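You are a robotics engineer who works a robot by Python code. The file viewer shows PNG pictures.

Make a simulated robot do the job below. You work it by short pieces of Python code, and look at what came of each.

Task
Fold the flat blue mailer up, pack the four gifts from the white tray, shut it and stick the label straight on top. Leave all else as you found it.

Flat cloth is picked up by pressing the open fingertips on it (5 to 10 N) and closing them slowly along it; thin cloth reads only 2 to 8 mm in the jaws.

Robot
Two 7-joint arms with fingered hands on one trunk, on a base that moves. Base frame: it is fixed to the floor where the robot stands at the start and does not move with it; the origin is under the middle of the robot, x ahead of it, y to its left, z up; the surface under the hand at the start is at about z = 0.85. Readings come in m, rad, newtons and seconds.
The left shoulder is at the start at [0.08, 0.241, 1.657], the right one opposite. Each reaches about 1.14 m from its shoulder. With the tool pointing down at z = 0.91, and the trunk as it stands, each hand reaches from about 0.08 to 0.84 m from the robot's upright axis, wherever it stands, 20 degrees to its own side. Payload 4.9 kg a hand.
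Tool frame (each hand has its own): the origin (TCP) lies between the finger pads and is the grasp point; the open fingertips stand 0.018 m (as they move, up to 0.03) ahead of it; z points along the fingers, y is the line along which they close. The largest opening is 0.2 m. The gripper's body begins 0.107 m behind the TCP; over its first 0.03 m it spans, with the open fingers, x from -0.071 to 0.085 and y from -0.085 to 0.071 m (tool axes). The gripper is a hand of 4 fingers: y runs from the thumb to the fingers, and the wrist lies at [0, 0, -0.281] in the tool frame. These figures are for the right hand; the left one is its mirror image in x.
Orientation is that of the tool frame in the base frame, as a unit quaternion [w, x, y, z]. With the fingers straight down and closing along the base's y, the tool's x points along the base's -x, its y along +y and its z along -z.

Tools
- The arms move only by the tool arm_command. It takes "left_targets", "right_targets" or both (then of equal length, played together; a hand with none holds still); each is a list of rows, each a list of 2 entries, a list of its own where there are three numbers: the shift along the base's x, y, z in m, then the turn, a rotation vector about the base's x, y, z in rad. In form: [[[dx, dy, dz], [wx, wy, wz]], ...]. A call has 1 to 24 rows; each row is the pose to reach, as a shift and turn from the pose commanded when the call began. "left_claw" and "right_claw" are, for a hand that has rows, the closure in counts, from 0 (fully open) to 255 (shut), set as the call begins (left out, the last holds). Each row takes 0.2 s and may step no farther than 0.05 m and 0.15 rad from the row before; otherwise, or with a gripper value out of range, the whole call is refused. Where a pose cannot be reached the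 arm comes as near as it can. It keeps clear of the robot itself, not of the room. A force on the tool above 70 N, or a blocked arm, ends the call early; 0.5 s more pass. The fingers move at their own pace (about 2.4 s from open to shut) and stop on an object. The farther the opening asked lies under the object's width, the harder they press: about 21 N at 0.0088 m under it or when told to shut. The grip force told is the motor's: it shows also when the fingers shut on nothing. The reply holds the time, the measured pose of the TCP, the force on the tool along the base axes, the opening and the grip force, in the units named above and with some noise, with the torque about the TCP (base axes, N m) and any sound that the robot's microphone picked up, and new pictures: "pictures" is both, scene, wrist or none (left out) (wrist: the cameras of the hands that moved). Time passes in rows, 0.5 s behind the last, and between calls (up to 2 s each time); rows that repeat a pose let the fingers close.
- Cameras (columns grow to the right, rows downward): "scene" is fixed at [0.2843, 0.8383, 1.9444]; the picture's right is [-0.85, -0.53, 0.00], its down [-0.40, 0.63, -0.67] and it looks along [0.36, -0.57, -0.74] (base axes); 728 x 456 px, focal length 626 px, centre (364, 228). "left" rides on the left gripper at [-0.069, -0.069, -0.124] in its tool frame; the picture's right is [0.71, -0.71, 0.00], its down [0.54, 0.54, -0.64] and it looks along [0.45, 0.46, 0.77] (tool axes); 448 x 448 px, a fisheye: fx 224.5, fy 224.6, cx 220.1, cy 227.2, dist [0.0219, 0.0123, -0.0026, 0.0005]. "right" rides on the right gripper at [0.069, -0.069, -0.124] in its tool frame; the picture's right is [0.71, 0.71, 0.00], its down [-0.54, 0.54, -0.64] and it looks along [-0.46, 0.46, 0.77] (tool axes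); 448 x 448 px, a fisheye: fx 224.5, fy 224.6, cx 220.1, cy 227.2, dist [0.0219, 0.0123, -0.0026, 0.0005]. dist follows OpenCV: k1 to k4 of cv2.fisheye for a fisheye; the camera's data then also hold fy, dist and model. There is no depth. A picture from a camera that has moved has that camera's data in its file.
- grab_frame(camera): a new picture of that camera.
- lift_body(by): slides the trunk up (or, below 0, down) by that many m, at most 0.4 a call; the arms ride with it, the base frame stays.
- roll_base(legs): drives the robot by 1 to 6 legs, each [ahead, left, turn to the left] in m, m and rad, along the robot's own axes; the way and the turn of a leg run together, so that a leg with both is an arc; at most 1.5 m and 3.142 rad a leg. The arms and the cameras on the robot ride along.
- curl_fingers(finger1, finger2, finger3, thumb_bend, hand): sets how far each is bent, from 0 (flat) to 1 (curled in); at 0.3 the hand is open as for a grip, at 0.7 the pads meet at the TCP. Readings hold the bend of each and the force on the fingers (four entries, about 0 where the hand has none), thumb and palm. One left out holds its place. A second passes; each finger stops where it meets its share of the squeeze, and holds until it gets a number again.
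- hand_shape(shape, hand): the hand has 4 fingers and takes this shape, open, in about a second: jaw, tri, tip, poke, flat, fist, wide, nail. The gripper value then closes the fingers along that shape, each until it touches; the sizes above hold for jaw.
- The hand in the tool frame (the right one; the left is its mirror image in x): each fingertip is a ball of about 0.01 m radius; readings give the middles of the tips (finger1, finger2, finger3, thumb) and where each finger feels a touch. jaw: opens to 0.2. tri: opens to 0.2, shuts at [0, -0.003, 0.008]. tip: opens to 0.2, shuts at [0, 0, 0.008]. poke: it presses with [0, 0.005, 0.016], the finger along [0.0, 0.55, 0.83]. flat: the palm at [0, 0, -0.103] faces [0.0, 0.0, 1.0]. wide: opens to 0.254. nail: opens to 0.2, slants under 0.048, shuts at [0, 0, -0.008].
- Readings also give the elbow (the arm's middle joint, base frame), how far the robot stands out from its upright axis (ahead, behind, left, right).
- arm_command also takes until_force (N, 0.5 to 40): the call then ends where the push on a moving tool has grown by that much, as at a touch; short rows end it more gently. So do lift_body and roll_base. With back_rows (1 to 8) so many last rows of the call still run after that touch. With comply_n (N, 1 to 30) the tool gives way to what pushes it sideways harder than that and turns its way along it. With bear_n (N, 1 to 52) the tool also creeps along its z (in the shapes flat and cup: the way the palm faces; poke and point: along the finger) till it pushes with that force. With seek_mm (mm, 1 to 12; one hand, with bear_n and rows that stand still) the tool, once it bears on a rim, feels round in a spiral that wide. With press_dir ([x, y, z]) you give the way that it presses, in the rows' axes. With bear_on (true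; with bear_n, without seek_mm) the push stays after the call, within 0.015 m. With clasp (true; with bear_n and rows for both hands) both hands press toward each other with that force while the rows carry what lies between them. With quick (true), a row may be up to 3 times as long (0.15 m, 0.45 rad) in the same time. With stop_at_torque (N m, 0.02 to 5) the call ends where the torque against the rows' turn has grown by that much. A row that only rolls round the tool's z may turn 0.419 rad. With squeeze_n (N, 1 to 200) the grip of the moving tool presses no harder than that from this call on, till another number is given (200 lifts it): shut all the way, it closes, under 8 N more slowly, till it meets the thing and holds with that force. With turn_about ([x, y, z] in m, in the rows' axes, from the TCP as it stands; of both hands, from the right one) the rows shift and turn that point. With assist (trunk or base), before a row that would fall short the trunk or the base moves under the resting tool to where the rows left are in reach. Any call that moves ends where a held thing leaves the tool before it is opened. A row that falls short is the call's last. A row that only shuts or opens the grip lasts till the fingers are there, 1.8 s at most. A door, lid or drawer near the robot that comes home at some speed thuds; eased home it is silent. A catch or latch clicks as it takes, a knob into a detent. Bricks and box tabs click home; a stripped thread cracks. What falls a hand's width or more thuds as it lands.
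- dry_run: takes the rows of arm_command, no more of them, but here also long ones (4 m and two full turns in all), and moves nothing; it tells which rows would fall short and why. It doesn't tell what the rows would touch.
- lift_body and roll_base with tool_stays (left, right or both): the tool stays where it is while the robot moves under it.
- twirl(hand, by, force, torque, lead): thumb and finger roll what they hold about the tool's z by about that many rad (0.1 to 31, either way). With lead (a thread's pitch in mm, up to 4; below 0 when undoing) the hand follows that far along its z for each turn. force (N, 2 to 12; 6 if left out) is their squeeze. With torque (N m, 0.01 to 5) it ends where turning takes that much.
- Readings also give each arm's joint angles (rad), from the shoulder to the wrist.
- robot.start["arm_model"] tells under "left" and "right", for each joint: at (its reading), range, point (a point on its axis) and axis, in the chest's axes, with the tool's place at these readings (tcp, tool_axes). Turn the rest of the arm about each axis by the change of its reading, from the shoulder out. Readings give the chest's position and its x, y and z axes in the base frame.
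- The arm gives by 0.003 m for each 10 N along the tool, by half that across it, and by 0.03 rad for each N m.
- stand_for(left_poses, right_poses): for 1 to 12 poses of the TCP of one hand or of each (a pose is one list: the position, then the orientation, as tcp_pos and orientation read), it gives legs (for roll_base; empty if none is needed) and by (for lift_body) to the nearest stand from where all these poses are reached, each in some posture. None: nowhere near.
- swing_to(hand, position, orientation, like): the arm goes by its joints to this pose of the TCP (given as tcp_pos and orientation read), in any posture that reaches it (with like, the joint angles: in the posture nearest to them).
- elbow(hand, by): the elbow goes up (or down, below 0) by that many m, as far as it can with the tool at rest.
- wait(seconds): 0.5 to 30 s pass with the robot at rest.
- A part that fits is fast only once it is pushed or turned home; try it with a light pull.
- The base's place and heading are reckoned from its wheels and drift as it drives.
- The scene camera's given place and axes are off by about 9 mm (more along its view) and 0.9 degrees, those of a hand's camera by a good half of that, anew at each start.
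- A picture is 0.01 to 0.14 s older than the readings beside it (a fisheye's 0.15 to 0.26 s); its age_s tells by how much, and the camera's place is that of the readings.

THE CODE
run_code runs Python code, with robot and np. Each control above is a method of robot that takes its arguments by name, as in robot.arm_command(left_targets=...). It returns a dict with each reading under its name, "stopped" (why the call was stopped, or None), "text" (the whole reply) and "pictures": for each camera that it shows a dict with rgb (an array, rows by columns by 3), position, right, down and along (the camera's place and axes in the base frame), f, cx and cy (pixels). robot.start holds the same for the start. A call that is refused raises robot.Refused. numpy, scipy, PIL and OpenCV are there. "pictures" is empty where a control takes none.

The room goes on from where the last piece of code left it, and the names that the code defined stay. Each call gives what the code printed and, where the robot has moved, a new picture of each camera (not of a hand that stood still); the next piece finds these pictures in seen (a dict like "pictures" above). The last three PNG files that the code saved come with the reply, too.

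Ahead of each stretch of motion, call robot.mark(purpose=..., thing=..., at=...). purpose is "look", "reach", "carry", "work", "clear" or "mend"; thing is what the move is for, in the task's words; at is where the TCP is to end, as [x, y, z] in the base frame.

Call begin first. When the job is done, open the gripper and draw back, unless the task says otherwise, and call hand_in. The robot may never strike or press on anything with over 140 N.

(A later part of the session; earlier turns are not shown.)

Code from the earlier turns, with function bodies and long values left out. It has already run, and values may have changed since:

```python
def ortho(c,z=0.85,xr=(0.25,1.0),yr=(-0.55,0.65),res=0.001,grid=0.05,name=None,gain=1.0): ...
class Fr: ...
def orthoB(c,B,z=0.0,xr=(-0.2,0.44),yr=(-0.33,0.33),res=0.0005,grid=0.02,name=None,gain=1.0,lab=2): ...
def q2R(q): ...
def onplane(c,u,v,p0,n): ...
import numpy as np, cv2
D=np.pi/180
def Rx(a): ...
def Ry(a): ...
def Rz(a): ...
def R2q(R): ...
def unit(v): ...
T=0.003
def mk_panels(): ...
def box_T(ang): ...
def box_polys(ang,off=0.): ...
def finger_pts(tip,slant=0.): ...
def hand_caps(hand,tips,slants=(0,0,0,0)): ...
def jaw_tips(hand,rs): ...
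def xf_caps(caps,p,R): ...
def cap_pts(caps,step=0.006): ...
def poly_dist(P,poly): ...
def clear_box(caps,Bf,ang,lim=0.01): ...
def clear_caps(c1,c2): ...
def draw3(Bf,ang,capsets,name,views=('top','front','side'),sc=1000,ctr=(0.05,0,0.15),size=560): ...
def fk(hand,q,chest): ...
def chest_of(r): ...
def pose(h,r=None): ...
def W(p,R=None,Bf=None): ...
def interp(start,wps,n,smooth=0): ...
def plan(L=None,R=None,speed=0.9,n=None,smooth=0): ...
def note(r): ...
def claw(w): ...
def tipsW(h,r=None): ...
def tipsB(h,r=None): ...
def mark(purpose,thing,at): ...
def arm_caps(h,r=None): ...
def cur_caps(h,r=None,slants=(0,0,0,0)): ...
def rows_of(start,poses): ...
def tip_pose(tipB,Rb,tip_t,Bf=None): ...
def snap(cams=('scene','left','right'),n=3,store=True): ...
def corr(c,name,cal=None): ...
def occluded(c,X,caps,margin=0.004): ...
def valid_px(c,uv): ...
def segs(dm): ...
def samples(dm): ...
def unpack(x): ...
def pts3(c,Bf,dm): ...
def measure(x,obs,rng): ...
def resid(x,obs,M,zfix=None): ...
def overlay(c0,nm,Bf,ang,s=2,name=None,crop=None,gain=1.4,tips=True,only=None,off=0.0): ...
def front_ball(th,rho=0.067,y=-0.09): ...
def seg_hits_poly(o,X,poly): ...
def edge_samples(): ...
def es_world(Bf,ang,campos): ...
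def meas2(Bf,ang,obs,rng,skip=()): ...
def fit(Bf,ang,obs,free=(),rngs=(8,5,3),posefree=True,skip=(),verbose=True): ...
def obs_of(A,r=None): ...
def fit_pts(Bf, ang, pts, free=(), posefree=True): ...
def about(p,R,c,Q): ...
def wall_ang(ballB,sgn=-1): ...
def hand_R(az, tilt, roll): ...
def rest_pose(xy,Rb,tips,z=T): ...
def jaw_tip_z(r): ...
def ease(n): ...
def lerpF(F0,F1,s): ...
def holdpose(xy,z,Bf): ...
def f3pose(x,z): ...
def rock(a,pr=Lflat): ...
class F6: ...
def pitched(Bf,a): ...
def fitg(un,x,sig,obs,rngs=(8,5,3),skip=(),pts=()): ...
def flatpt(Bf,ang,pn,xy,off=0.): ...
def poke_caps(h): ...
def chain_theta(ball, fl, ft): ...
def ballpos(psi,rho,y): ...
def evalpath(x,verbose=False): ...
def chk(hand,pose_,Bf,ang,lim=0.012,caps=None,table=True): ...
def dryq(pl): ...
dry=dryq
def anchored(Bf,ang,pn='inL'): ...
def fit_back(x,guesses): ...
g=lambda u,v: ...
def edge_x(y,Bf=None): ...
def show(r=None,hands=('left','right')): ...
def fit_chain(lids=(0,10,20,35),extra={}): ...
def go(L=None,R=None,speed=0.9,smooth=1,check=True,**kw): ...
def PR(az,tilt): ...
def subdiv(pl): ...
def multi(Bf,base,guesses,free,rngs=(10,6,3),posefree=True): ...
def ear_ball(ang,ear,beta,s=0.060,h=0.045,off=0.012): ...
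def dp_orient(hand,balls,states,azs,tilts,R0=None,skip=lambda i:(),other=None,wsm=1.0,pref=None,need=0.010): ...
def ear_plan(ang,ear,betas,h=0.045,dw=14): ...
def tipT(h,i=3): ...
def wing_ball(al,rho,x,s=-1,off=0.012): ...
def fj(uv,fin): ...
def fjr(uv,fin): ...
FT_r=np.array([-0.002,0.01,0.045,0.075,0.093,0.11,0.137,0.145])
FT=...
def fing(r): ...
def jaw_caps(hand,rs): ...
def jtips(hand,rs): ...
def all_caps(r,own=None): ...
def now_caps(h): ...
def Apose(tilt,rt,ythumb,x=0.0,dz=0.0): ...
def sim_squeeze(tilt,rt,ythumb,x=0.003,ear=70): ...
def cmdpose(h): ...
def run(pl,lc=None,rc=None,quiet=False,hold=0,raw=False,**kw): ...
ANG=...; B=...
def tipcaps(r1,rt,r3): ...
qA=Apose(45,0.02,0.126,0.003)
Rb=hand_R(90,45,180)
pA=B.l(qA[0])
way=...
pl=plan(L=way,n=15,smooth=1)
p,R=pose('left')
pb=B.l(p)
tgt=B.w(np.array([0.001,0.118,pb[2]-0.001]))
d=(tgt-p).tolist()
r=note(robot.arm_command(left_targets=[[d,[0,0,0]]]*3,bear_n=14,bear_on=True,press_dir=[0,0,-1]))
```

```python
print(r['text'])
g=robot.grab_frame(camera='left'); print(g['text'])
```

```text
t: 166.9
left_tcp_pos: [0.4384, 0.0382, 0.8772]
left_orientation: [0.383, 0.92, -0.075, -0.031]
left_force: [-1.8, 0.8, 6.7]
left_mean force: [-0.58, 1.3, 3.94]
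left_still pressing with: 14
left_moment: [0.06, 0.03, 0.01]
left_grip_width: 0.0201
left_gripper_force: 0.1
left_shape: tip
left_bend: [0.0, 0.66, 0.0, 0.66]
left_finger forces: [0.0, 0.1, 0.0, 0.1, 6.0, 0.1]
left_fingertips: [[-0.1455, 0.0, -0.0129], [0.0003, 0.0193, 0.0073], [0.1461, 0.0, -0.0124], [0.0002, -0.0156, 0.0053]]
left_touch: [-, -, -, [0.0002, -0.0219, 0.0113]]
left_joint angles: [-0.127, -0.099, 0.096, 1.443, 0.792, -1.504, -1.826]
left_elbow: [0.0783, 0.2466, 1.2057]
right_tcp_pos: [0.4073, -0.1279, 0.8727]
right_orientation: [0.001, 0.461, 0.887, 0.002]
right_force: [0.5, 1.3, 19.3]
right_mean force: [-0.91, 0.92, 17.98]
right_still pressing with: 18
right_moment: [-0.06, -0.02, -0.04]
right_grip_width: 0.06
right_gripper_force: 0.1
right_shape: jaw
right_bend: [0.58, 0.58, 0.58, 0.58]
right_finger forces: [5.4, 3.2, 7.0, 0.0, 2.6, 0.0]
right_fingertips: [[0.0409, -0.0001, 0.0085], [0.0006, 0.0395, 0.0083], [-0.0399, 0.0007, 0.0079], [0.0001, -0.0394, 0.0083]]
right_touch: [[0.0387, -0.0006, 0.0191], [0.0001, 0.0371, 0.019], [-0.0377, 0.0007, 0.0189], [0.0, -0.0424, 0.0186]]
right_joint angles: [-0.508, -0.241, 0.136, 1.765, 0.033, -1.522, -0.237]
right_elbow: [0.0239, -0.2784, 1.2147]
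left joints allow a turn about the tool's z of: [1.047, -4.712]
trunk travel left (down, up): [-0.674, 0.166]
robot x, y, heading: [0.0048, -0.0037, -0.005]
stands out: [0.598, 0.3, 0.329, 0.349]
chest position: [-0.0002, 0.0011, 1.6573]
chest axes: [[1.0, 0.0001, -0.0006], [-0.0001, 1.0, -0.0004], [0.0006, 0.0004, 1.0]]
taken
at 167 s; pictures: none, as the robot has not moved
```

```python
def sq2(tilt,rt,y,x=0.001,ear=68,sink=0.0):
    Rb=hand_R(90,tilt,180); c=jaw_caps('left',[0.1,rt,0.1,rt])
    low=min(min((Rb@a)[2],(Rb@b)[2])-r_ for a,b,r_ in c[12:15])
    q=W([x,y,T-low-sink],Rb); print('tilt',tilt,'rt',rt,'TCP',np.round(B.l(q[0])*1000),'thumb',[np.round((Rb@b+B.l(q[0]))*1000).tolist() for a,b,_ in c[12:15]])
    for r_ in(0.145,0.125,0.105,0.097,0.093):
        caps=xf_caps(jaw_caps('left',[r_,rt,r_,rt]),*q); Pp,Rr,I=cap_pts(caps,0.003); Pl=B.l(Pp); out=[]
        for w,e,fi,a0 in(('back','earBL',2,45),):
            m=(I//4==fi)&(I%4<3); prev=1
            for a in np.arange(100,a0-1,-1.):
                pol=box_polys({w:a,e:ear}); d=np.min([poly_dist(Pl[m],pol[n]) for n in([w,e,'dustL','lid'] if w=='back' else [w,e])],0)-Rr[m]-T/2
                if d.min()<0 and a<99 and prev>=0: break
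                prev=d.min()
            k=d.argmin(); out.append((w,float(a),np.round(Pl[m][k]*1000).tolist()))
        print('   ',r_,out)
    print('   ',chk('left',q,B,dict(front=89,back=89,earFL=ear,earBL=ear),caps=jaw_caps('left',[0.094,rt,0.094,rt]),lim=0.015))
    print('   ',dry(plan(L=[q])))
    return q
for a in [(45,0.03,0.118),(55,0.035,0.115),(60,0.04,0.112),(65,0.045,0.112)]: sq2(*a)
```

```text
tilt 45 rt 0.03 TCP [  1. 118.  40.] thumb [[1.0, 199.0, 26.0], [1.0, 160.0, 14.0], [1.0, 134.0, 14.0]]
    0.145 [('back', 61.0, [122.0, 147.0, 70.0])]
    0.125 [('back', 66.0, [116.0, 137.0, 59.0])]
    0.105 [('back', 77.0, [105.0, 134.0, 56.0])]
    0.097 [('back', 83.0, [98.0, 112.0, 35.0])]
    0.093 [('back', 89.0, [94.0, 112.0, 35.0])]
    {'base': (0.3, 14), 'front': (-1.6, 2), 'back': (0.4, 10), 'earFL': (0.2, 14), 'earBL': (-1.7, 14), 'outL': (0.0, 14), 'dustL': (1.7, 8), 'table': (3.0, 14)}
DRY ['every row is in reach']
    True
tilt 55 rt 0.035 TCP [  1. 115.  51.] thumb [[1.0, 195.0, 19.0], [1.0, 155.0, 13.0], [1.0, 129.0, 18.0]]
    0.145 [('back', 70.0, [113.0, 157.0, 80.0])]
    0.125 [('back', 68.0, [117.0, 135.0, 65.0])]
    0.105 [('back', 79.0, [105.0, 134.0, 64.0])]
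    0.097 [('back', 84.0, [98.0, 108.0, 46.0])]
    0.093 [('back', 90.0, [94.0, 108.0, 46.0])]
    {'base': (3.8, 14), 'front': (-1.8, 2), 'back': (0.2, 10), 'earFL': (-0.1, 13), 'earBL': (-2.0, 13), 'outL': (-0.0, 13), 'topL': (13.5, 12), 'dustL': (3.9, 8), 'table': (3.0, 13)}
DRY ['every row is in reach']
    True
tilt 60 rt 0.04 TCP [  1. 112.  59.] thumb [[1.0, 191.0, 17.0], [1.0, 151.0, 13.0], [1.0, 125.0, 20.0]]
    0.145 [('back', 80.0, [101.0, 168.0, 91.0])]
    0.125 [('back', 81.0, [98.0, 161.0, 87.0])]
    0.105 [('back', 82.0, [96.0, 157.0, 85.0])]
    0.097 [('back', 85.0, [98.0, 105.0, 55.0])]
    0.093 [('back', 90.0, [94.0, 105.0, 55.0])]
    {'base': (4.9, 14), 'front': (-1.9, 2), 'back': (0.1, 10), 'lid': (10.7, 9), 'earFL': (-0.1, 13), 'earBL': (-2.1, 13), 'outL': (-0.0, 13), 'topL': (14.6, 12), 'dustL': (1.5, 8), 'table': (3.0, 13)}
DRY ['every row is in reach']
    True
tilt 65 rt 0.045 TCP [  1. 112.  67.] thumb [[1.0, 189.0, 15.0], [1.0, 149.0, 13.0], [1.0, 124.0, 23.0]]
    0.145 [('back', 80.0, [103.0, 168.0, 93.0])]
    0.125 [('back', 84.0, [96.0, 166.0, 92.0])]
    0.105 [('back', 87.0, [91.0, 167.0, 92.0])]
    0.097 [('back', 87.0, [91.0, 166.0, 92.0])]
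    0.093 [('back', 90.0, [94.0, 105.0, 63.0])]
    {'base': (5.4, 14), 'front': (-2.1, 2), 'back': (-0.1, 10), 'lid': (6.9, 10), 'earFL': (-0.1, 13), 'earBL': (-2.1, 13), 'outL': (-0.0, 13), 'topL': (14.0, 12), 'dustL': (1.1, 8), 'table': (3.0, 13)}
DRY ['every row is in reach']
    True
at 167 s; pictures: scene
```

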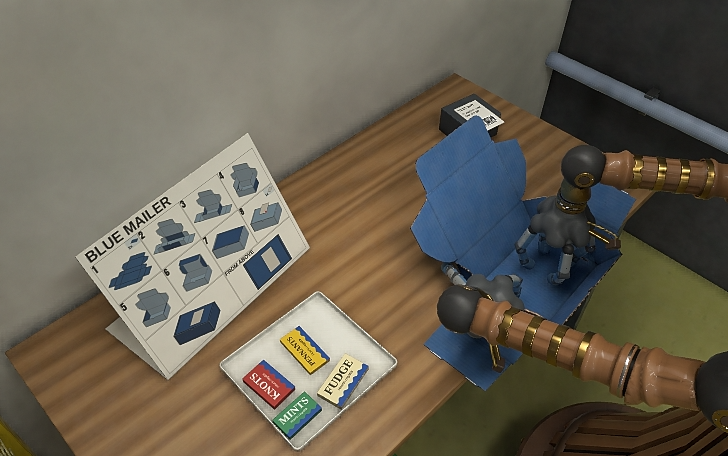

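```python
for a in [(57,0.04,0.120),(60,0.04,0.122),(62,0.04,0.122)]: q=sq2(*a,sink=0.005)
for r_ in (0.145,0.125,0.11,0.1,0.095,0.09): print(r_, np.round(fing(r_),4).tolist())
print(FT_r,FT)
```

```text
tilt 57 rt 0.04 TCP [  1. 120.  52.] thumb [[1.0, 201.0, 14.0], [1.0, 161.0, 8.0], [1.0, 135.0, 14.0]]
    0.145 [('back', 62.0, [124.0, 153.0, 73.0])]
    0.125 [('back', 65.0, [120.0, 135.0, 62.0])]
    0.105 [('back', 77.0, [106.0, 129.0, 58.0])]
    0.097 [('back', 85.0, [98.0, 113.0, 47.0])]
    0.093 [('back', 90.0, [94.0, 113.0, 47.0])]
    {'base': (1.0, 14), 'front': (-1.8, 2), 'back': (0.2, 10), 'earFL': (-0.1, 14), 'earBL': (-2.1, 14), 'outL': (-5.0, 13), 'topL': (5.2, 12), 'inL': (11.4, 12), 'dustL': (8.7, 8), 'table': (-2.0, 13)}
DRY ['every row is in reach']
    True
tilt 60 rt 0.04 TCP [  1. 122.  54.] thumb [[1.0, 201.0, 12.0], [1.0, 161.0, 8.0], [1.0, 135.0, 15.0]]
    0.145 [('back', 61.0, [126.0, 154.0, 72.0])]
    0.125 [('back', 64.0, [122.0, 133.0, 60.0])]
    0.105 [('back', 77.0, [106.0, 128.0, 58.0])]
    0.097 [('back', 85.0, [98.0, 115.0, 50.0])]
    0.093 [('back', 89.0, [94.0, 115.0, 50.0])]
    {'base': (2.3, 14), 'front': (-1.8, 2), 'back': (0.2, 10), 'earFL': (-0.0, 14), 'earBL': (-2.0, 14), 'outL': (-5.0, 13), 'topL': (3.8, 12), 'inL': (9.5, 12), 'dustL': (11.4, 8), 'table': (-2.0, 13)}
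DRY ['every row is in reach']
    True
tilt 62 rt 0.04 TCP [  1. 122.  55.] thumb [[1.0, 200.0, 11.0], [1.0, 159.0, 8.0], [1.0, 134.0, 16.0]]
    0.145 [('back', 60.0, [128.0, 152.0, 71.0])]
    0.125 [('back', 65.0, [122.0, 133.0, 61.0])]
    0.105 [('back', 78.0, [106.0, 129.0, 59.0])]
    0.097 [('back', 85.0, [98.0, 115.0, 51.0])]
    0.093 [('back', 89.0, [94.0, 115.0, 51.0])]
    {'base': (2.9, 14), 'front': (-1.9, 2), 'back': (0.1, 10), 'earFL': (0.0, 13), 'earBL': (-1.9, 13), 'outL': (-5.0, 13), 'topL': (4.1, 12), 'inL': (9.5, 12), 'dustL': (12.4, 8), 'table': (-2.0, 13)}
DRY ['every row is in reach']
    True
0.145 [[0.058, -0.11], [0.104, -0.06], [0.129, -0.032], [0.145, -0.0115]]
0.125 [[0.058, -0.11], [0.0973, -0.0571], [0.1163, -0.0242], [0.125, -0.0009]]
0.11 [[0.058, -0.11], [0.094, -0.056], [0.108, -0.017], [0.11, 0.008]]
0.1 [[0.058, -0.11], [0.0934, -0.0548], [0.1027, -0.0164], [0.1, 0.008]]
0.095 [[0.058, -0.11], [0.0931, -0.0542], [0.1001, -0.0161], [0.095, 0.008]]
0.09 [[0.058, -0.11], [0.0927, -0.0537], [0.0972, -0.0157], [0.09, 0.008]]
[-0.002  0.01   0.045  0.075  0.093  0.11   0.137  0.145] [[ 0.048  -0.045   0.022  -0.011   0.002 ]
 [ 0.051  -0.046   0.028  -0.012   0.008 ]
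 [ 0.08   -0.048   0.064  -0.011   0.008 ]
 [ 0.091  -0.052   0.088  -0.014   0.008 ]
 [ 0.093  -0.054   0.099  -0.016   0.008 ]
 [ 0.094  -0.056   0.108  -0.017   0.008 ]
 [ 0.1    -0.058   0.123  -0.03   -0.008 ]
 [ 0.104  -0.06    0.129  -0.032  -0.0115]]
at 167 s; pictures: scene
```

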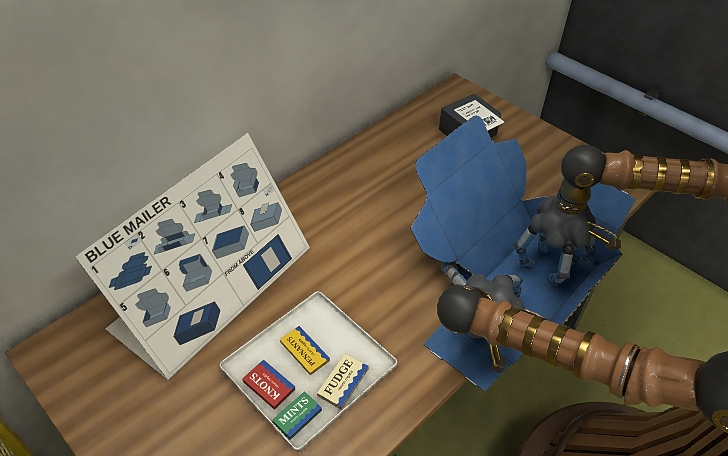

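```python
r=note(robot.wait(seconds=0.5)); show(r,('left',)); print(r['left_fingertips'])
qA=W([0.001,0.120,0.054],hand_R(90,57,180))
mark('work','mailer front and back walls',qA[0])
pl=plan(L=[qA],n=4)
r=run(pl,lc=claw(0.06),hold=2)
print(r['left_fingertips'],r['left_bend'],np.round(tipsB('left')*1000))
```

```text
t 167.4  
  left p [  0.4 120.   24.6] z [ 0.   -0.71 -0.7 ] F [-1.9  1.6  9. ] w 0.0203 ff [0.0, 0.0, 0.0, 0.1, 11.8, 0.1] q [-0.13 -0.1   0.1   1.44  0.79 -1.5  -1.83]
    touch [None, None, None, [0.0002, -0.0209, 0.0115]]
[[-0.1455, 0.0, -0.0129], [0.0003, 0.0193, 0.0073], [0.1461, 0.0, -0.0124], [-0.0005, -0.0135, 0.0053]]
t 169.1  
  left p [  0.6 120.5  55.5] z [-0.01 -0.83 -0.55] F [-2.5  1.3  5.4] w 0.0617 ff [0.0, 0.0, 6.5, 0.1, 8.6, 0.1] q [-0.08 -0.07  0.14  1.37  0.96 -1.61 -1.9 ]
    touch [None, None, [0.1326, 0.0071, -0.0301], [0.0006, -0.054, 0.0142]]
[[-0.1455, 0.0, -0.0129], [-0.0004, 0.0403, 0.0088], [0.1437, -0.0016, -0.0119], [-0.0003, -0.0456, 0.0094]] [0.0, 0.58, 0.0, 0.57] [[-145.  131.   65.]
 [   1.   91.   84.]
 [ 144.  132.   59.]
 [  -0.  138.   12.]]
at 169 s; pictures: scene, left
```

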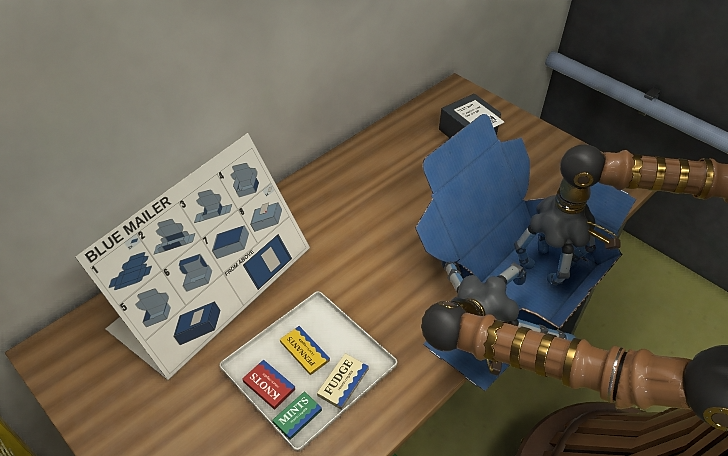

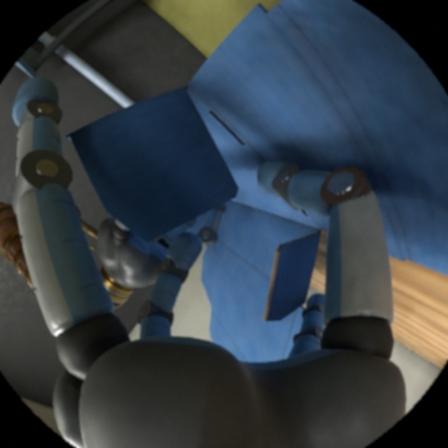

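```python
r=note(robot.curl_fingers(finger1=0.35,finger3=0.35,hand='left')); show(r); print(r['left_fingertips'],r['left_bend'])
r=note(robot.wait(seconds=2.5)); show(r); print(r['left_fingertips'],r['left_bend'],np.round(tipsB('left')*1000))
```

```text
t 170.5  
  left p [  0.4 120.6  54. ] z [-0.   -0.84 -0.54] F [-1.7  2.   0.3] w 0.1152 ff [1.0, 0.0, 2.4, 0.1, 0.3, 0.1] q [-0.08 -0.07  0.14  1.37  0.97 -1.61 -1.92]
    touch [[-0.1068, 0.0054, -0.0155], None, [0.136, 0.0066, -0.0361], None]
  right p [ -1.2 -49.   21.8] z [-0.   -0.01 -1.  ] F [-0.3 -0.1 18.2] w 0.0601 ff [7.2, 0.6, 8.5, 0.0, 1.8, 0.0] q [-0.51 -0.24  0.14  1.76  0.03 -1.53 -0.24]
    touch [[0.0377, 0.0014, 0.019], [0.0001, 0.0385, 0.0197], [-0.0389, 0.0008, 0.0204], [0.0008, -0.0425, 0.0207]]
[[-0.1222, 0.0002, 0.0042], [-0.0004, 0.0403, 0.0088], [0.1478, -0.0015, -0.0156], [-0.0003, -0.044, 0.0094]] [0.21, 0.58, 0.0, 0.58]
t 173.0  
  left p [  0.8 120.4  54.1] z [ 0.   -0.84 -0.55] F [-0.6  0.6 -0.4] w 0.1086 ff [0.3, 0.1, 0.2, 0.0, 0.0, 0.0] q [-0.08 -0.07  0.14  1.37  0.97 -1.6  -1.92]
    touch [[-0.1061, 0.004, -0.0121], None, None, None]
  right p [  1.1 -48.4  20.2] z [ 0.  0. -1.] F [ 0.7  0.4 17.8] w 0.0611 ff [7.9, 0.1, 8.9, 0.0, 0.8, 0.0] q [-0.51 -0.24  0.14  1.76  0.03 -1.52 -0.24]
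    touch [[0.0382, -0.0012, 0.0199], None, [-0.0384, -0.0012, 0.0189], [0.0015, -0.0416, 0.0192]]
[[-0.1154, 0.0004, 0.0031], [-0.0004, 0.0403, 0.0088], [0.1371, -0.0041, -0.0086], [-0.0003, -0.044, 0.0094]] [0.26, 0.58, 0.11, 0.58] [[-115.  117.   52.]
 [   0.   91.   83.]
 [ 138.  130.   56.]
 [   1.  136.   12.]]
at 173 s; pictures: scene, left
```

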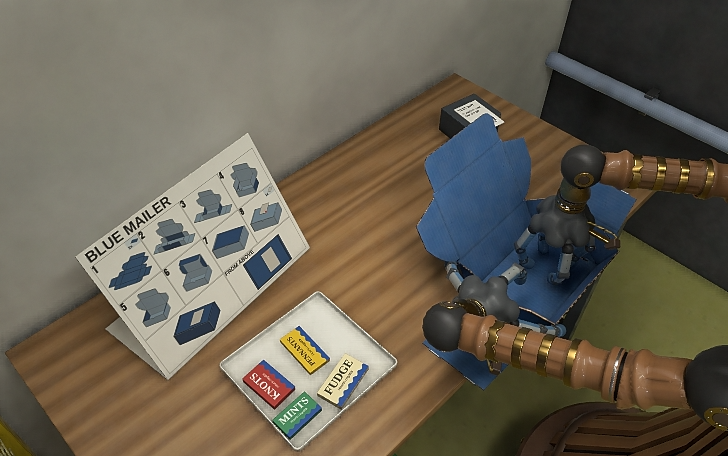

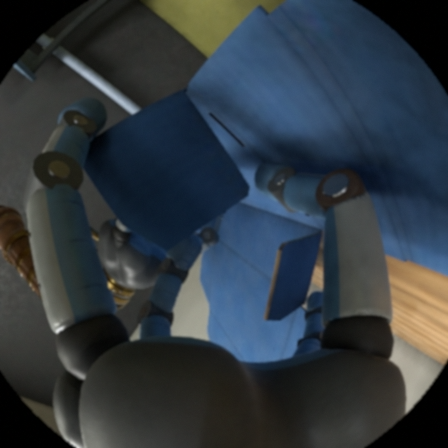

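```python
r=note(robot.wait(seconds=2.0)); show(r,('left',)); print(r['left_fingertips'],r['left_bend'],np.round(tipsB('left')*1000)); print(r['text'])
```

```text
t 175.1  
  left p [  0.7 120.2  54.1] z [ 0.   -0.84 -0.55] F [-0.6 -0.1 -0.2] w 0.1049 ff [0.6, 0.0, 0.1, 0.1, 0.1, 0.1] q [-0.08 -0.07  0.14  1.37  0.97 -1.6  -1.92]
    touch [[-0.1037, 0.0027, -0.0115], None, None, None]
[[-0.1112, -0.0003, 0.003], [-0.0004, 0.0403, 0.0088], [0.1371, -0.0041, -0.0086], [-0.0003, -0.044, 0.0094]] [0.3, 0.58, 0.11, 0.58] [[-110.  118.   52.]
 [   0.   91.   83.]
 [ 138.  130.   56.]
 [   1.  136.   12.]]
t: 175.1
left_tcp_pos: [0.4381, 0.0381, 0.9051]
left_orientation: [0.475, 0.876, -0.075, -0.038]
left_force: [-0.7, -0.7, -0.3]
left_mean force: [-0.58, 0.04, -0.18]
left_moment: [0.01, 0.0, 0.04]
left_grip_width: 0.1049
left_gripper_force: 0.5
left_shape: fingers
left_bend: [0.3, 0.58, 0.11, 0.58]
left_finger forces: [0.6, 0.0, 0.1, 0.1, 0.1, 0.1]
left_fingertips: [[-0.1112, -0.0003, 0.003], [-0.0004, 0.0403, 0.0088], [0.1371, -0.0041, -0.0086], [-0.0003, -0.044, 0.0094]]
left_touch: [[-0.1037, 0.0027, -0.0115], -, -, -]
left_joint angles: [-0.084, -0.072, 0.138, 1.374, 0.967, -1.604, -1.923]
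left_elbow: [0.0896, 0.2445, 1.2075]
right_tcp_pos: [0.4099, -0.1283, 0.8712]
right_orientation: [0.001, 0.461, 0.888, 0.0]
right_force: [1.3, 0.8, 18.1]
right_mean force: [1.13, 0.01, 17.88]
right_still pressing with: 18
right_moment: [-0.04, 0.11, 0.03]
right_grip_width: 0.0601
right_gripper_force: 0.0
right_shape: jaw
right_bend: [0.58, 0.58, 0.58, 0.58]
right_finger forces: [8.0, 0.0, 6.6, 0.0, 3.4, 0.0]
right_fingertips: [[0.0409, -0.0001, 0.0085], [0.0006, 0.0395, 0.0083], [-0.0394, -0.0005, 0.0085], [0.0012, -0.0404, 0.0084]]
right_touch: [[0.0382, -0.0006, 0.0191], -, [-0.0385, 0.0009, 0.0192], [-0.0006, -0.0417, 0.019]]
right_joint angles: [-0.508, -0.239, 0.138, 1.763, 0.033, -1.525, -0.239]
right_elbow: [0.0278, -0.2779, 1.2136]
trunk travel left (down, up): [-0.674, 0.166]
robot x, y, heading: [0.0048, -0.0037, -0.005]
stands out: [0.588, 0.3, 0.328, 0.348]
chest position: [0.002, -0.0001, 1.6564]
chest axes: [[1.0, 0.0, -0.0012], [0.0, 1.0, -0.0003], [0.0012, 0.0003, 1.0]]
at 175 s; pictures: scene, left
```

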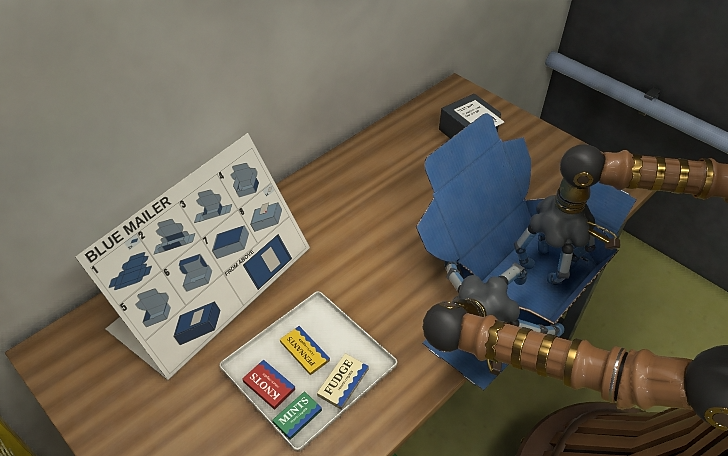

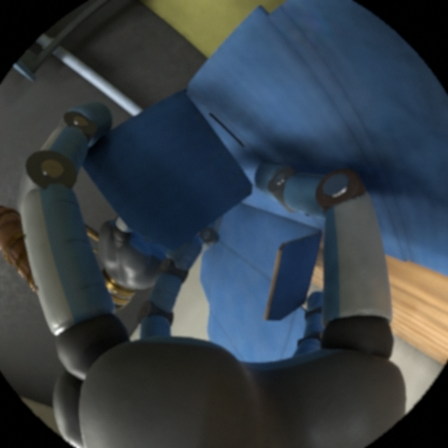

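```python
A=snap(n=2,store=False)
b,a=multi(B,ANG,[dict(front=72,back=58),dict(front=76,back=62),dict(front=72,back=52)],['front','back','lid','earFL','earBL','dustL'])
overlay(A['scene'],'scene',b,a,s=3,crop=(370,100,660,400),name='a.png',gain=1.1)
overlay(A['left'],'left',b,a,s=2,name='b.png',gain=1.4)
overlay(A['right'],'right',b,a,s=2,name='c.png',gain=1.4)
```

```text
n 294 [418.5 -80. ] -10.0 {'front': 73.4, 'lid': 0.7, 'tuck': 0.0, 'back': 56.0, 'earBR': 72.3, 'earFR': 75.2, 'topR': 0.0, 'inR': 0.0, 'outR': 60.0, 'earBL': 66.8, 'earFL': 76.7, 'dustL': 2.9}
at 175 s; pictures: a.png, b.png, c.png
```

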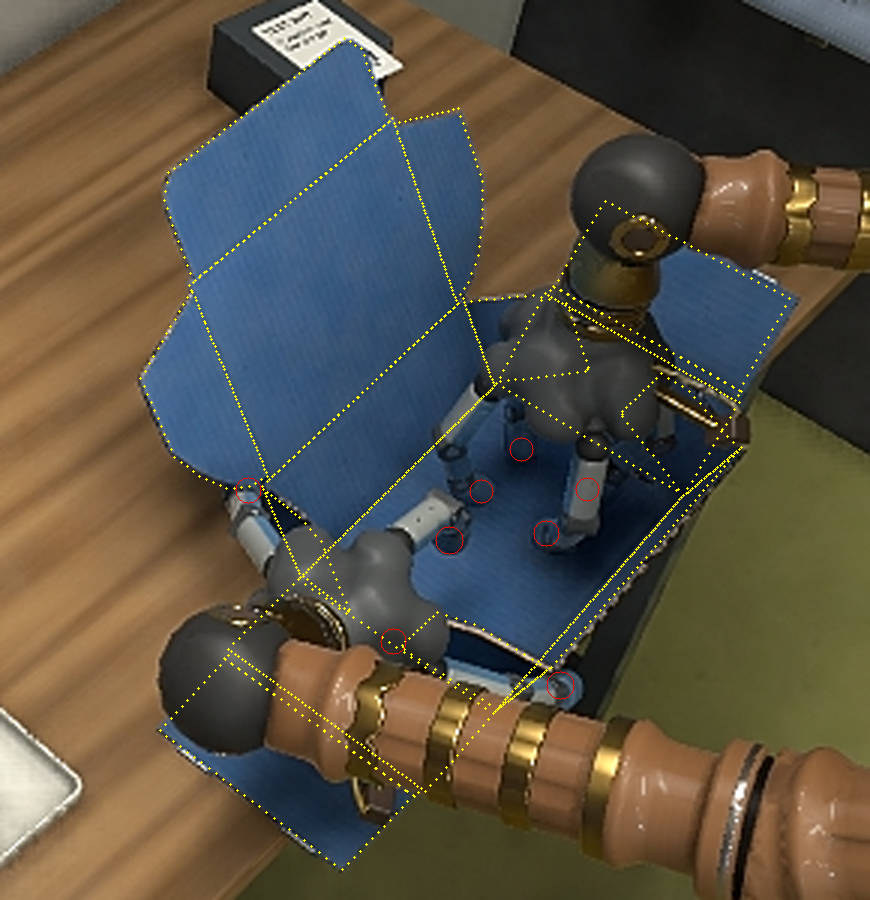

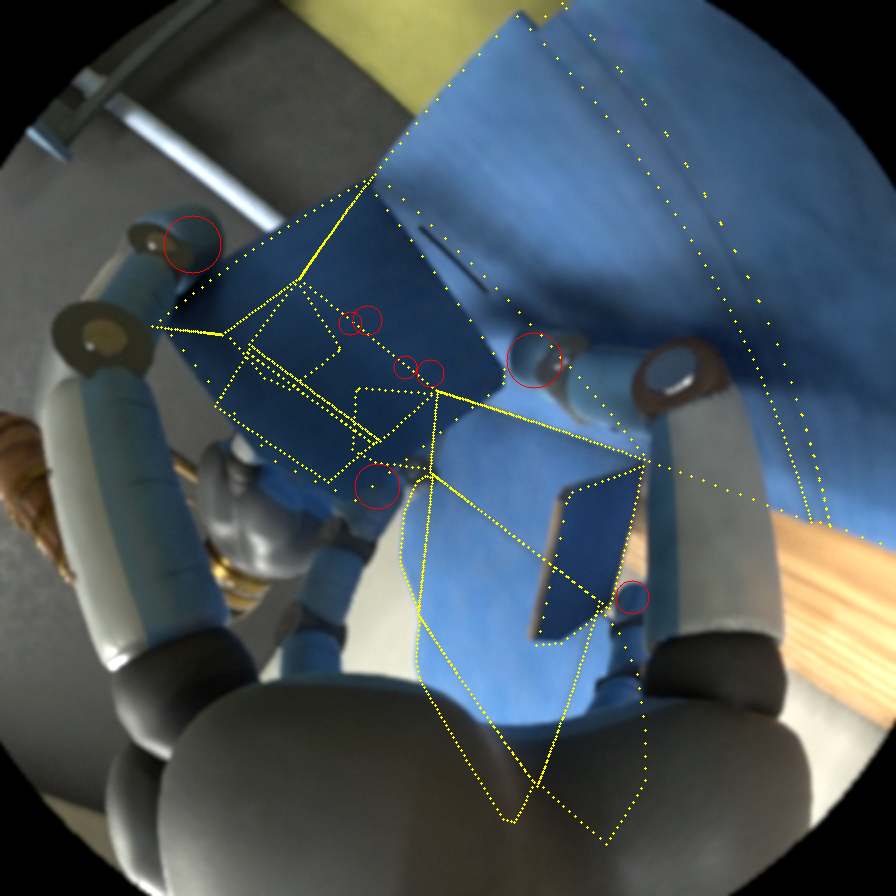

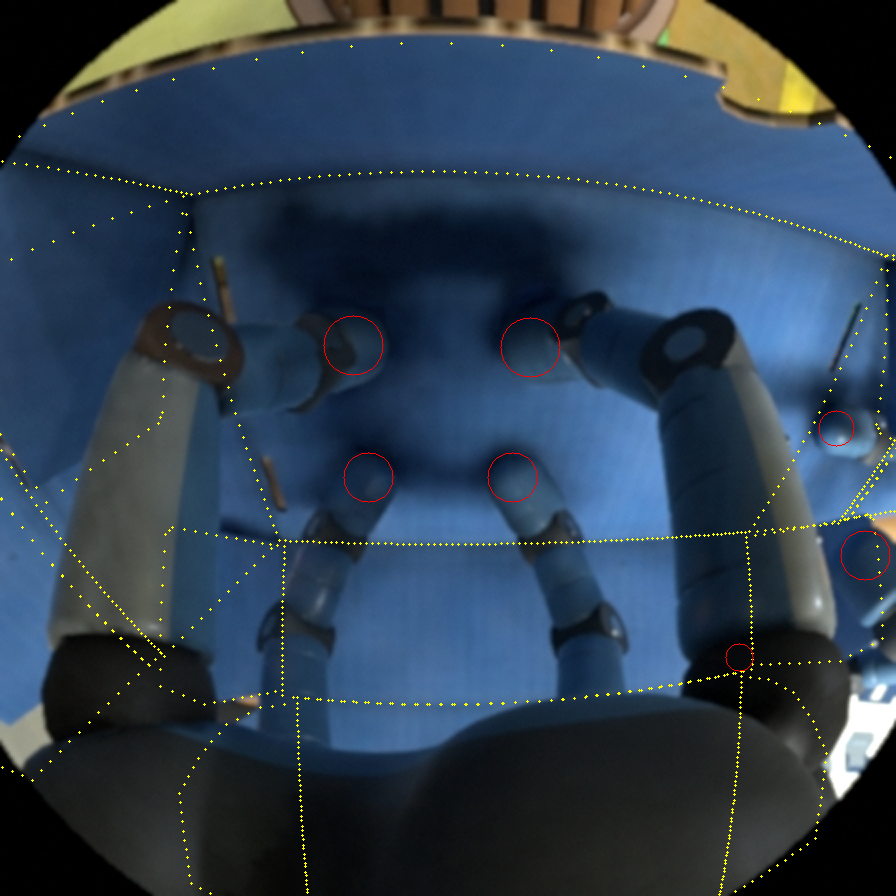

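```python
B=b; ANG.update(a)
r=note(robot.curl_fingers(finger3=0.35,hand='left')); show(r,('left',)); print(r['left_fingertips'],r['left_bend'])
for i in range(3):
    r=note(robot.wait(seconds=1.5)); print(r['t'],r['left_bend'],r['left_finger forces'],r['left_mean force'],r['right_mean force'],np.round(tipsB('left')*1000).tolist())
    if r['left_bend'][2]>=0.34: break
```

```text
t 176.2  
  left p [ -1.2 119.1  53.7] z [ 0.01 -0.84 -0.55] F [-0.2  0.2 -0.4] w 0.103 ff [0.9, 0.1, 1.0, 0.1, 0.0, 0.0] q [-0.08 -0.07  0.14  1.38  0.97 -1.6  -1.92]
    touch [[-0.1018, 0.002, -0.0091], None, [0.1078, 0.0059, -0.0114], None]
[[-0.1088, -0.0002, 0.0032], [-0.0004, 0.0403, 0.0088], [0.1181, 0.0028, 0.0033], [-0.0003, -0.044, 0.0094]] [0.31, 0.58, 0.25, 0.58]
177.8 [0.31, 0.58, 0.25, 0.58] [0.9, 0.0, 1.0, 0.1, 0.1, 0.0] [0.23, 0.8, -0.07] [0.68, -0.03, 17.77] [[-109.0, 117.0, 51.0], [-2.0, 90.0, 83.0], [117.0, 116.0, 55.0], [-2.0, 135.0, 12.0]]
179.3 [0.31, 0.58, 0.25, 0.58] [0.9, 0.0, 0.9, 0.0, 0.0, 0.0] [-0.16, 0.62, 0.05] [0.58, -0.26, 17.73] [[-109.0, 117.0, 51.0], [-2.0, 90.0, 83.0], [117.0, 116.0, 55.0], [-2.0, 135.0, 12.0]]
180.8 [0.31, 0.58, 0.25, 0.58] [0.8, 0.0, 0.9, 0.0, 0.0, 0.0] [0.11, 0.57, 0.15] [0.22, 0.21, 17.83] [[-109.0, 117.0, 51.0], [-2.0, 90.0, 83.0], [117.0, 116.0, 55.0], [-2.0, 135.0, 12.0]]
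at 181 s; pictures: scene
```

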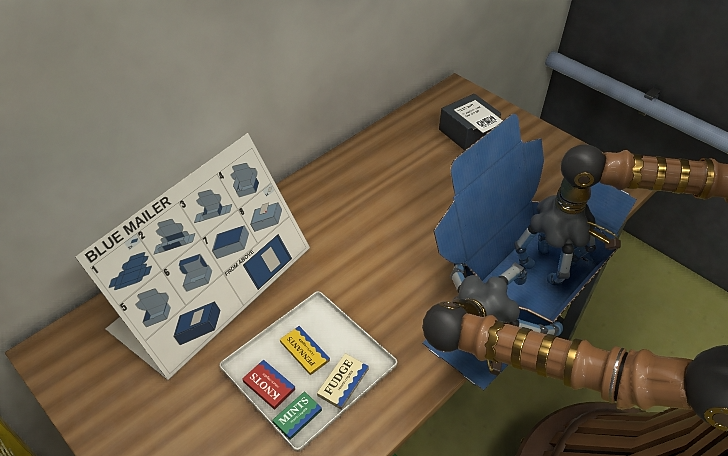

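```python
p,R=pose('left'); pb=B.l(p)
d=(B.w(np.array([0.0005,0.115,pb[2]-0.003]))-p).tolist()
r=note(robot.arm_command(left_targets=[[d,[0,0,0]]]*5,bear_n=10,bear_on=True,press_dir=[0,0,-1],squeeze_n=200)); show(r,('left',)); print(r['left_fingertips'],r['left_bend'])
r=note(robot.curl_fingers(finger1=0.355,finger3=0.355,hand='left')); show(r,('left',)); print(r['left_fingertips'],r['left_bend'])
last=None
for i in range(4):
    r=note(robot.wait(seconds=1.0)); print(r['t'],r['left_bend'],r['left_finger forces'],r['left_mean force'],r['right_mean force'],np.round(tipsB('left')*1000).tolist())
    if r['left_bend']==last: break
    last=r['left_bend']
```

```text
t 182.1  
  left p [  0.6 116.5  48. ] z [ 0.01 -0.83 -0.56] F [-1.9  1.6  7.7] w 0.1004 ff [0.7, 0.1, 1.1, 0.0, 8.0, 0.0] q [-0.09 -0.07  0.13  1.36  0.96 -1.59 -1.92]
    touch [[-0.1009, 0.0025, -0.0094], None, [0.1034, 0.0071, -0.0154], [0.0004, -0.0849, -0.0433]]
[[-0.108, -0.0004, 0.0025], [-0.0004, 0.0403, 0.0088], [0.1127, 0.0045, 0.0052], [0.0009, -0.0405, 0.0089]] [0.31, 0.58, 0.28, 0.59]
t 183.4  
  left p [  0.4 116.4  47.9] z [ 0.01 -0.83 -0.56] F [-1.7  1.3  8.2] w 0.0987 ff [1.1, 0.0, 1.4, 0.0, 7.4, 0.1] q [-0.09 -0.07  0.13  1.36  0.96 -1.59 -1.92]
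    touch [[-0.099, 0.0019, -0.011], None, [0.0984, 0.0035, -0.0127], [0.0, -0.0852, -0.0433]]
[[-0.1058, 0.0002, 0.0056], [-0.0004, 0.0403, 0.0088], [0.1062, -0.0001, 0.0067], [0.0009, -0.0405, 0.0089]] [0.32, 0.58, 0.32, 0.59]
184.6 [0.32, 0.58, 0.32, 0.59] [1.0, 0.0, 1.5, 0.1, 7.5, 0.0] [-1.12, 1.76, 7.86] [-0.12, 0.52, 18.47] [[-105.0, 111.0, 44.0], [0.0, 87.0, 77.0], [105.0, 111.0, 43.0], [2.0, 132.0, 9.0]]
185.6 [0.32, 0.58, 0.32, 0.59] [1.0, 0.1, 1.4, 0.0, 7.6, 0.1] [-1.5, 1.77, 7.85] [-0.6, 0.13, 18.66] [[-105.0, 111.0, 44.0], [0.0, 87.0, 77.0], [105.0, 111.0, 43.0], [2.0, 132.0, 9.0]]
at 186 s; pictures: scene, left
```

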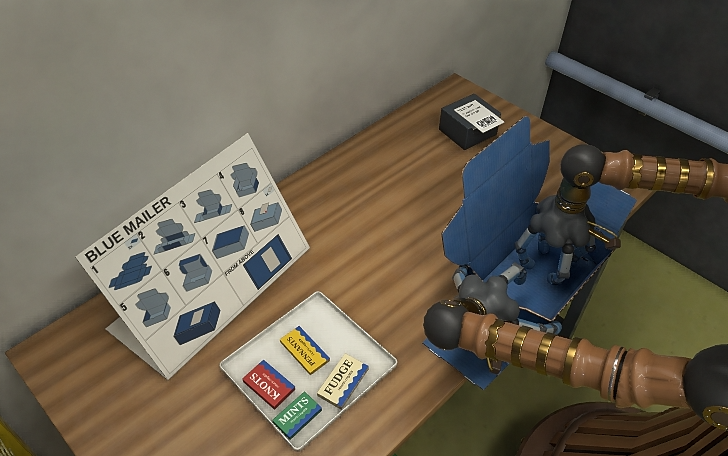

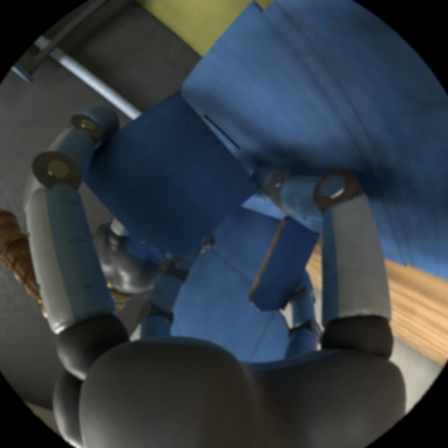

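```python
r=note(robot.curl_fingers(finger1=0.39,finger3=0.40,hand='left'))
print(r['t'],r['left_bend'],r['left_finger forces'],np.round(tipsB('left')*1000).tolist())
def side_pose(u,z,th,r_,s=-1,x=-0.004,roll=None):
    # inner pair's tip middle at (u outward, z); th tilt outward
    Rb=hand_R(90*s,th,(-45 if s<0 else 45) if roll is None else roll)
    lat=np.array([0,-s*np.cos(th*D),np.sin(th*D)])
    P=np.array([x,s*(0.131+u),z]); return W(P-lat*0.7071*r_-Rb[:,2]*0.008,Rb)
def wb(al,rho,off=0.012): t=al*D; return (rho*np.cos(t)+off*np.sin(t),0.0015+rho*np.sin(t)-off*np.cos(t))
rr=0.052
AN={**ANG,'front':88,'back':88}
qs=side_pose(*wb(60,0.138,0.035),55,rr)
way=[W([-0.006,-0.05,0.10],hand_R(-90,0,-45)),W([-0.010,-0.075,0.175],hand_R(-90,5,-45)),W([-0.010,-0.16,0.205],hand_R(-90,20,-45)),W([-0.008,-0.26,0.18],hand_R(-90,42,-45)),W([-0.005,-0.285,0.115],hand_R(-90,53,-45)),qs]
plR=plan(R=way,smooth=1)
cl=xf_caps(now_caps('left'),*pose('left'))
for q in plR['right']:
    print(np.round(B.l(q[0])*1000),chk('right',q,B,AN,caps=jaw_caps('right',rr),lim=0.015),clear_caps(cl,xf_caps(jaw_caps('right',rr),*q))[0])
dry(plR)
```

```text
186.9 [0.34, 0.58, 0.34, 0.58] [1.0, 0.0, 0.8, 0.0, 7.9, 0.0] [[-99.0, 110.0, 45.0], [1.0, 86.0, 76.0], [99.0, 109.0, 43.0], [2.0, 131.0, 9.0]]
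[ -4. -51.  64.] {'lid': (12.0, 18)} 77.2
[ -7. -56. 108.] {} 87.8
[ -8. -70. 148.] {} 112.7
[-10. -98. 178.] {} 149.5
[ -10. -135.  194.] {} 192.0
[ -10. -174.  198.] {} 231.4
[  -9. -210.  192.] {} 265.6
[  -8. -242.  179.] {} 295.1
[  -7. -267.  152.] {} 315.7
[  -5. -274.  116.] {} 318.8
[  -4. -258.   78.] {} 298.9
DRY ['every row is in reach']
at 187 s; pictures: scene, left
```

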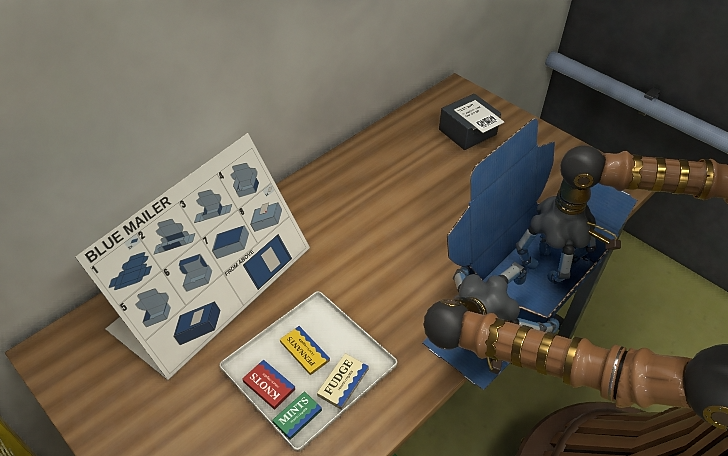

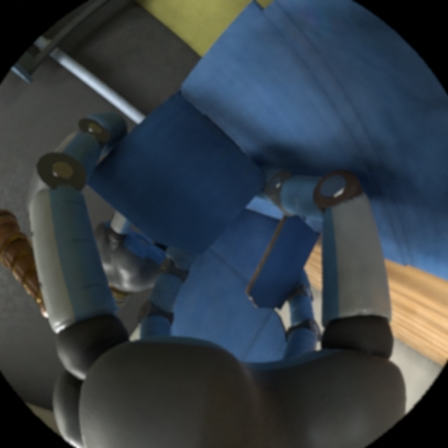

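```python
mark('reach','mailer right side wall',qs[0])
plR=plan(R=way,smooth=1,speed=0.8)
r=run(plR,rc=claw(0.084),hold=1); show(r,('left',)); print(r['left_bend'],np.round(tipsB('left')*1000).tolist(),np.round(tipsB('right')*1000).tolist())
A=snap(n=2,store=False)
b,a=multi(B,ANG,[dict(front=83,back=83),dict(front=87,back=87),dict(front=80,back=86,outR=55)],['front','back','lid','earFL','earBL','earFR','earBR','outR'])
overlay(A['scene'],'scene',b,a,s=3,crop=(400,90,700,400),name='a.png',gain=1.1)
overlay(A['left'],'left',b,a,s=2,name='b.png',gain=1.4)
overlay(A['right'],'right',b,a,s=2,name='c.png',gain=1.4)
```

```text
t 190.0  
  right p [  -3.1 -262.1   77. ] z [ 0.    0.82 -0.57] F [-0.2  0.7  0. ] w 0.0837 ff [0.2, 0.1, 0.1, 0.1, 0.0, 0.0] q [-0.56 -0.27  1.14  1.44  1.12 -1.78 -1.24]
t 190.0  
  left p [  2.7 114.8  49.3] z [ 0.01 -0.83 -0.56] F [-2.   1.6  8.3] w 0.093 ff [0.9, 0.1, 1.7, 0.0, 9.0, 0.1] q [-0.09 -0.07  0.13  1.37  0.96 -1.58 -1.92]
    touch [[-0.0912, 0.0022, 0.0055], None, [0.0889, 0.0014, 0.0047], [0.0008, -0.0862, -0.0426]]
[0.34, 0.58, 0.35, 0.58] [[-97.0, 108.0, 47.0], [3.0, 85.0, 78.0], [100.0, 107.0, 43.0], [3.0, 130.0, 11.0]] [[-40.0, -234.0, 103.0], [33.0, -234.0, 102.0], [33.0, -276.0, 43.0], [-40.0, -276.0, 41.0]]
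n 320 [418.6 -79.4] -10.1 {'front': 85.0, 'lid': 1.3, 'tuck': 0.0, 'back': 79.1, 'earBR': 77.3, 'earFR': 77.8, 'topR': 0.0, 'inR': 0.0, 'outR': 57.6, 'earBL': 66.6, 'earFL': 73.1, 'dustL': 2.9}
at 190 s; pictures: scene, right, a.png, b.png, c.png
```

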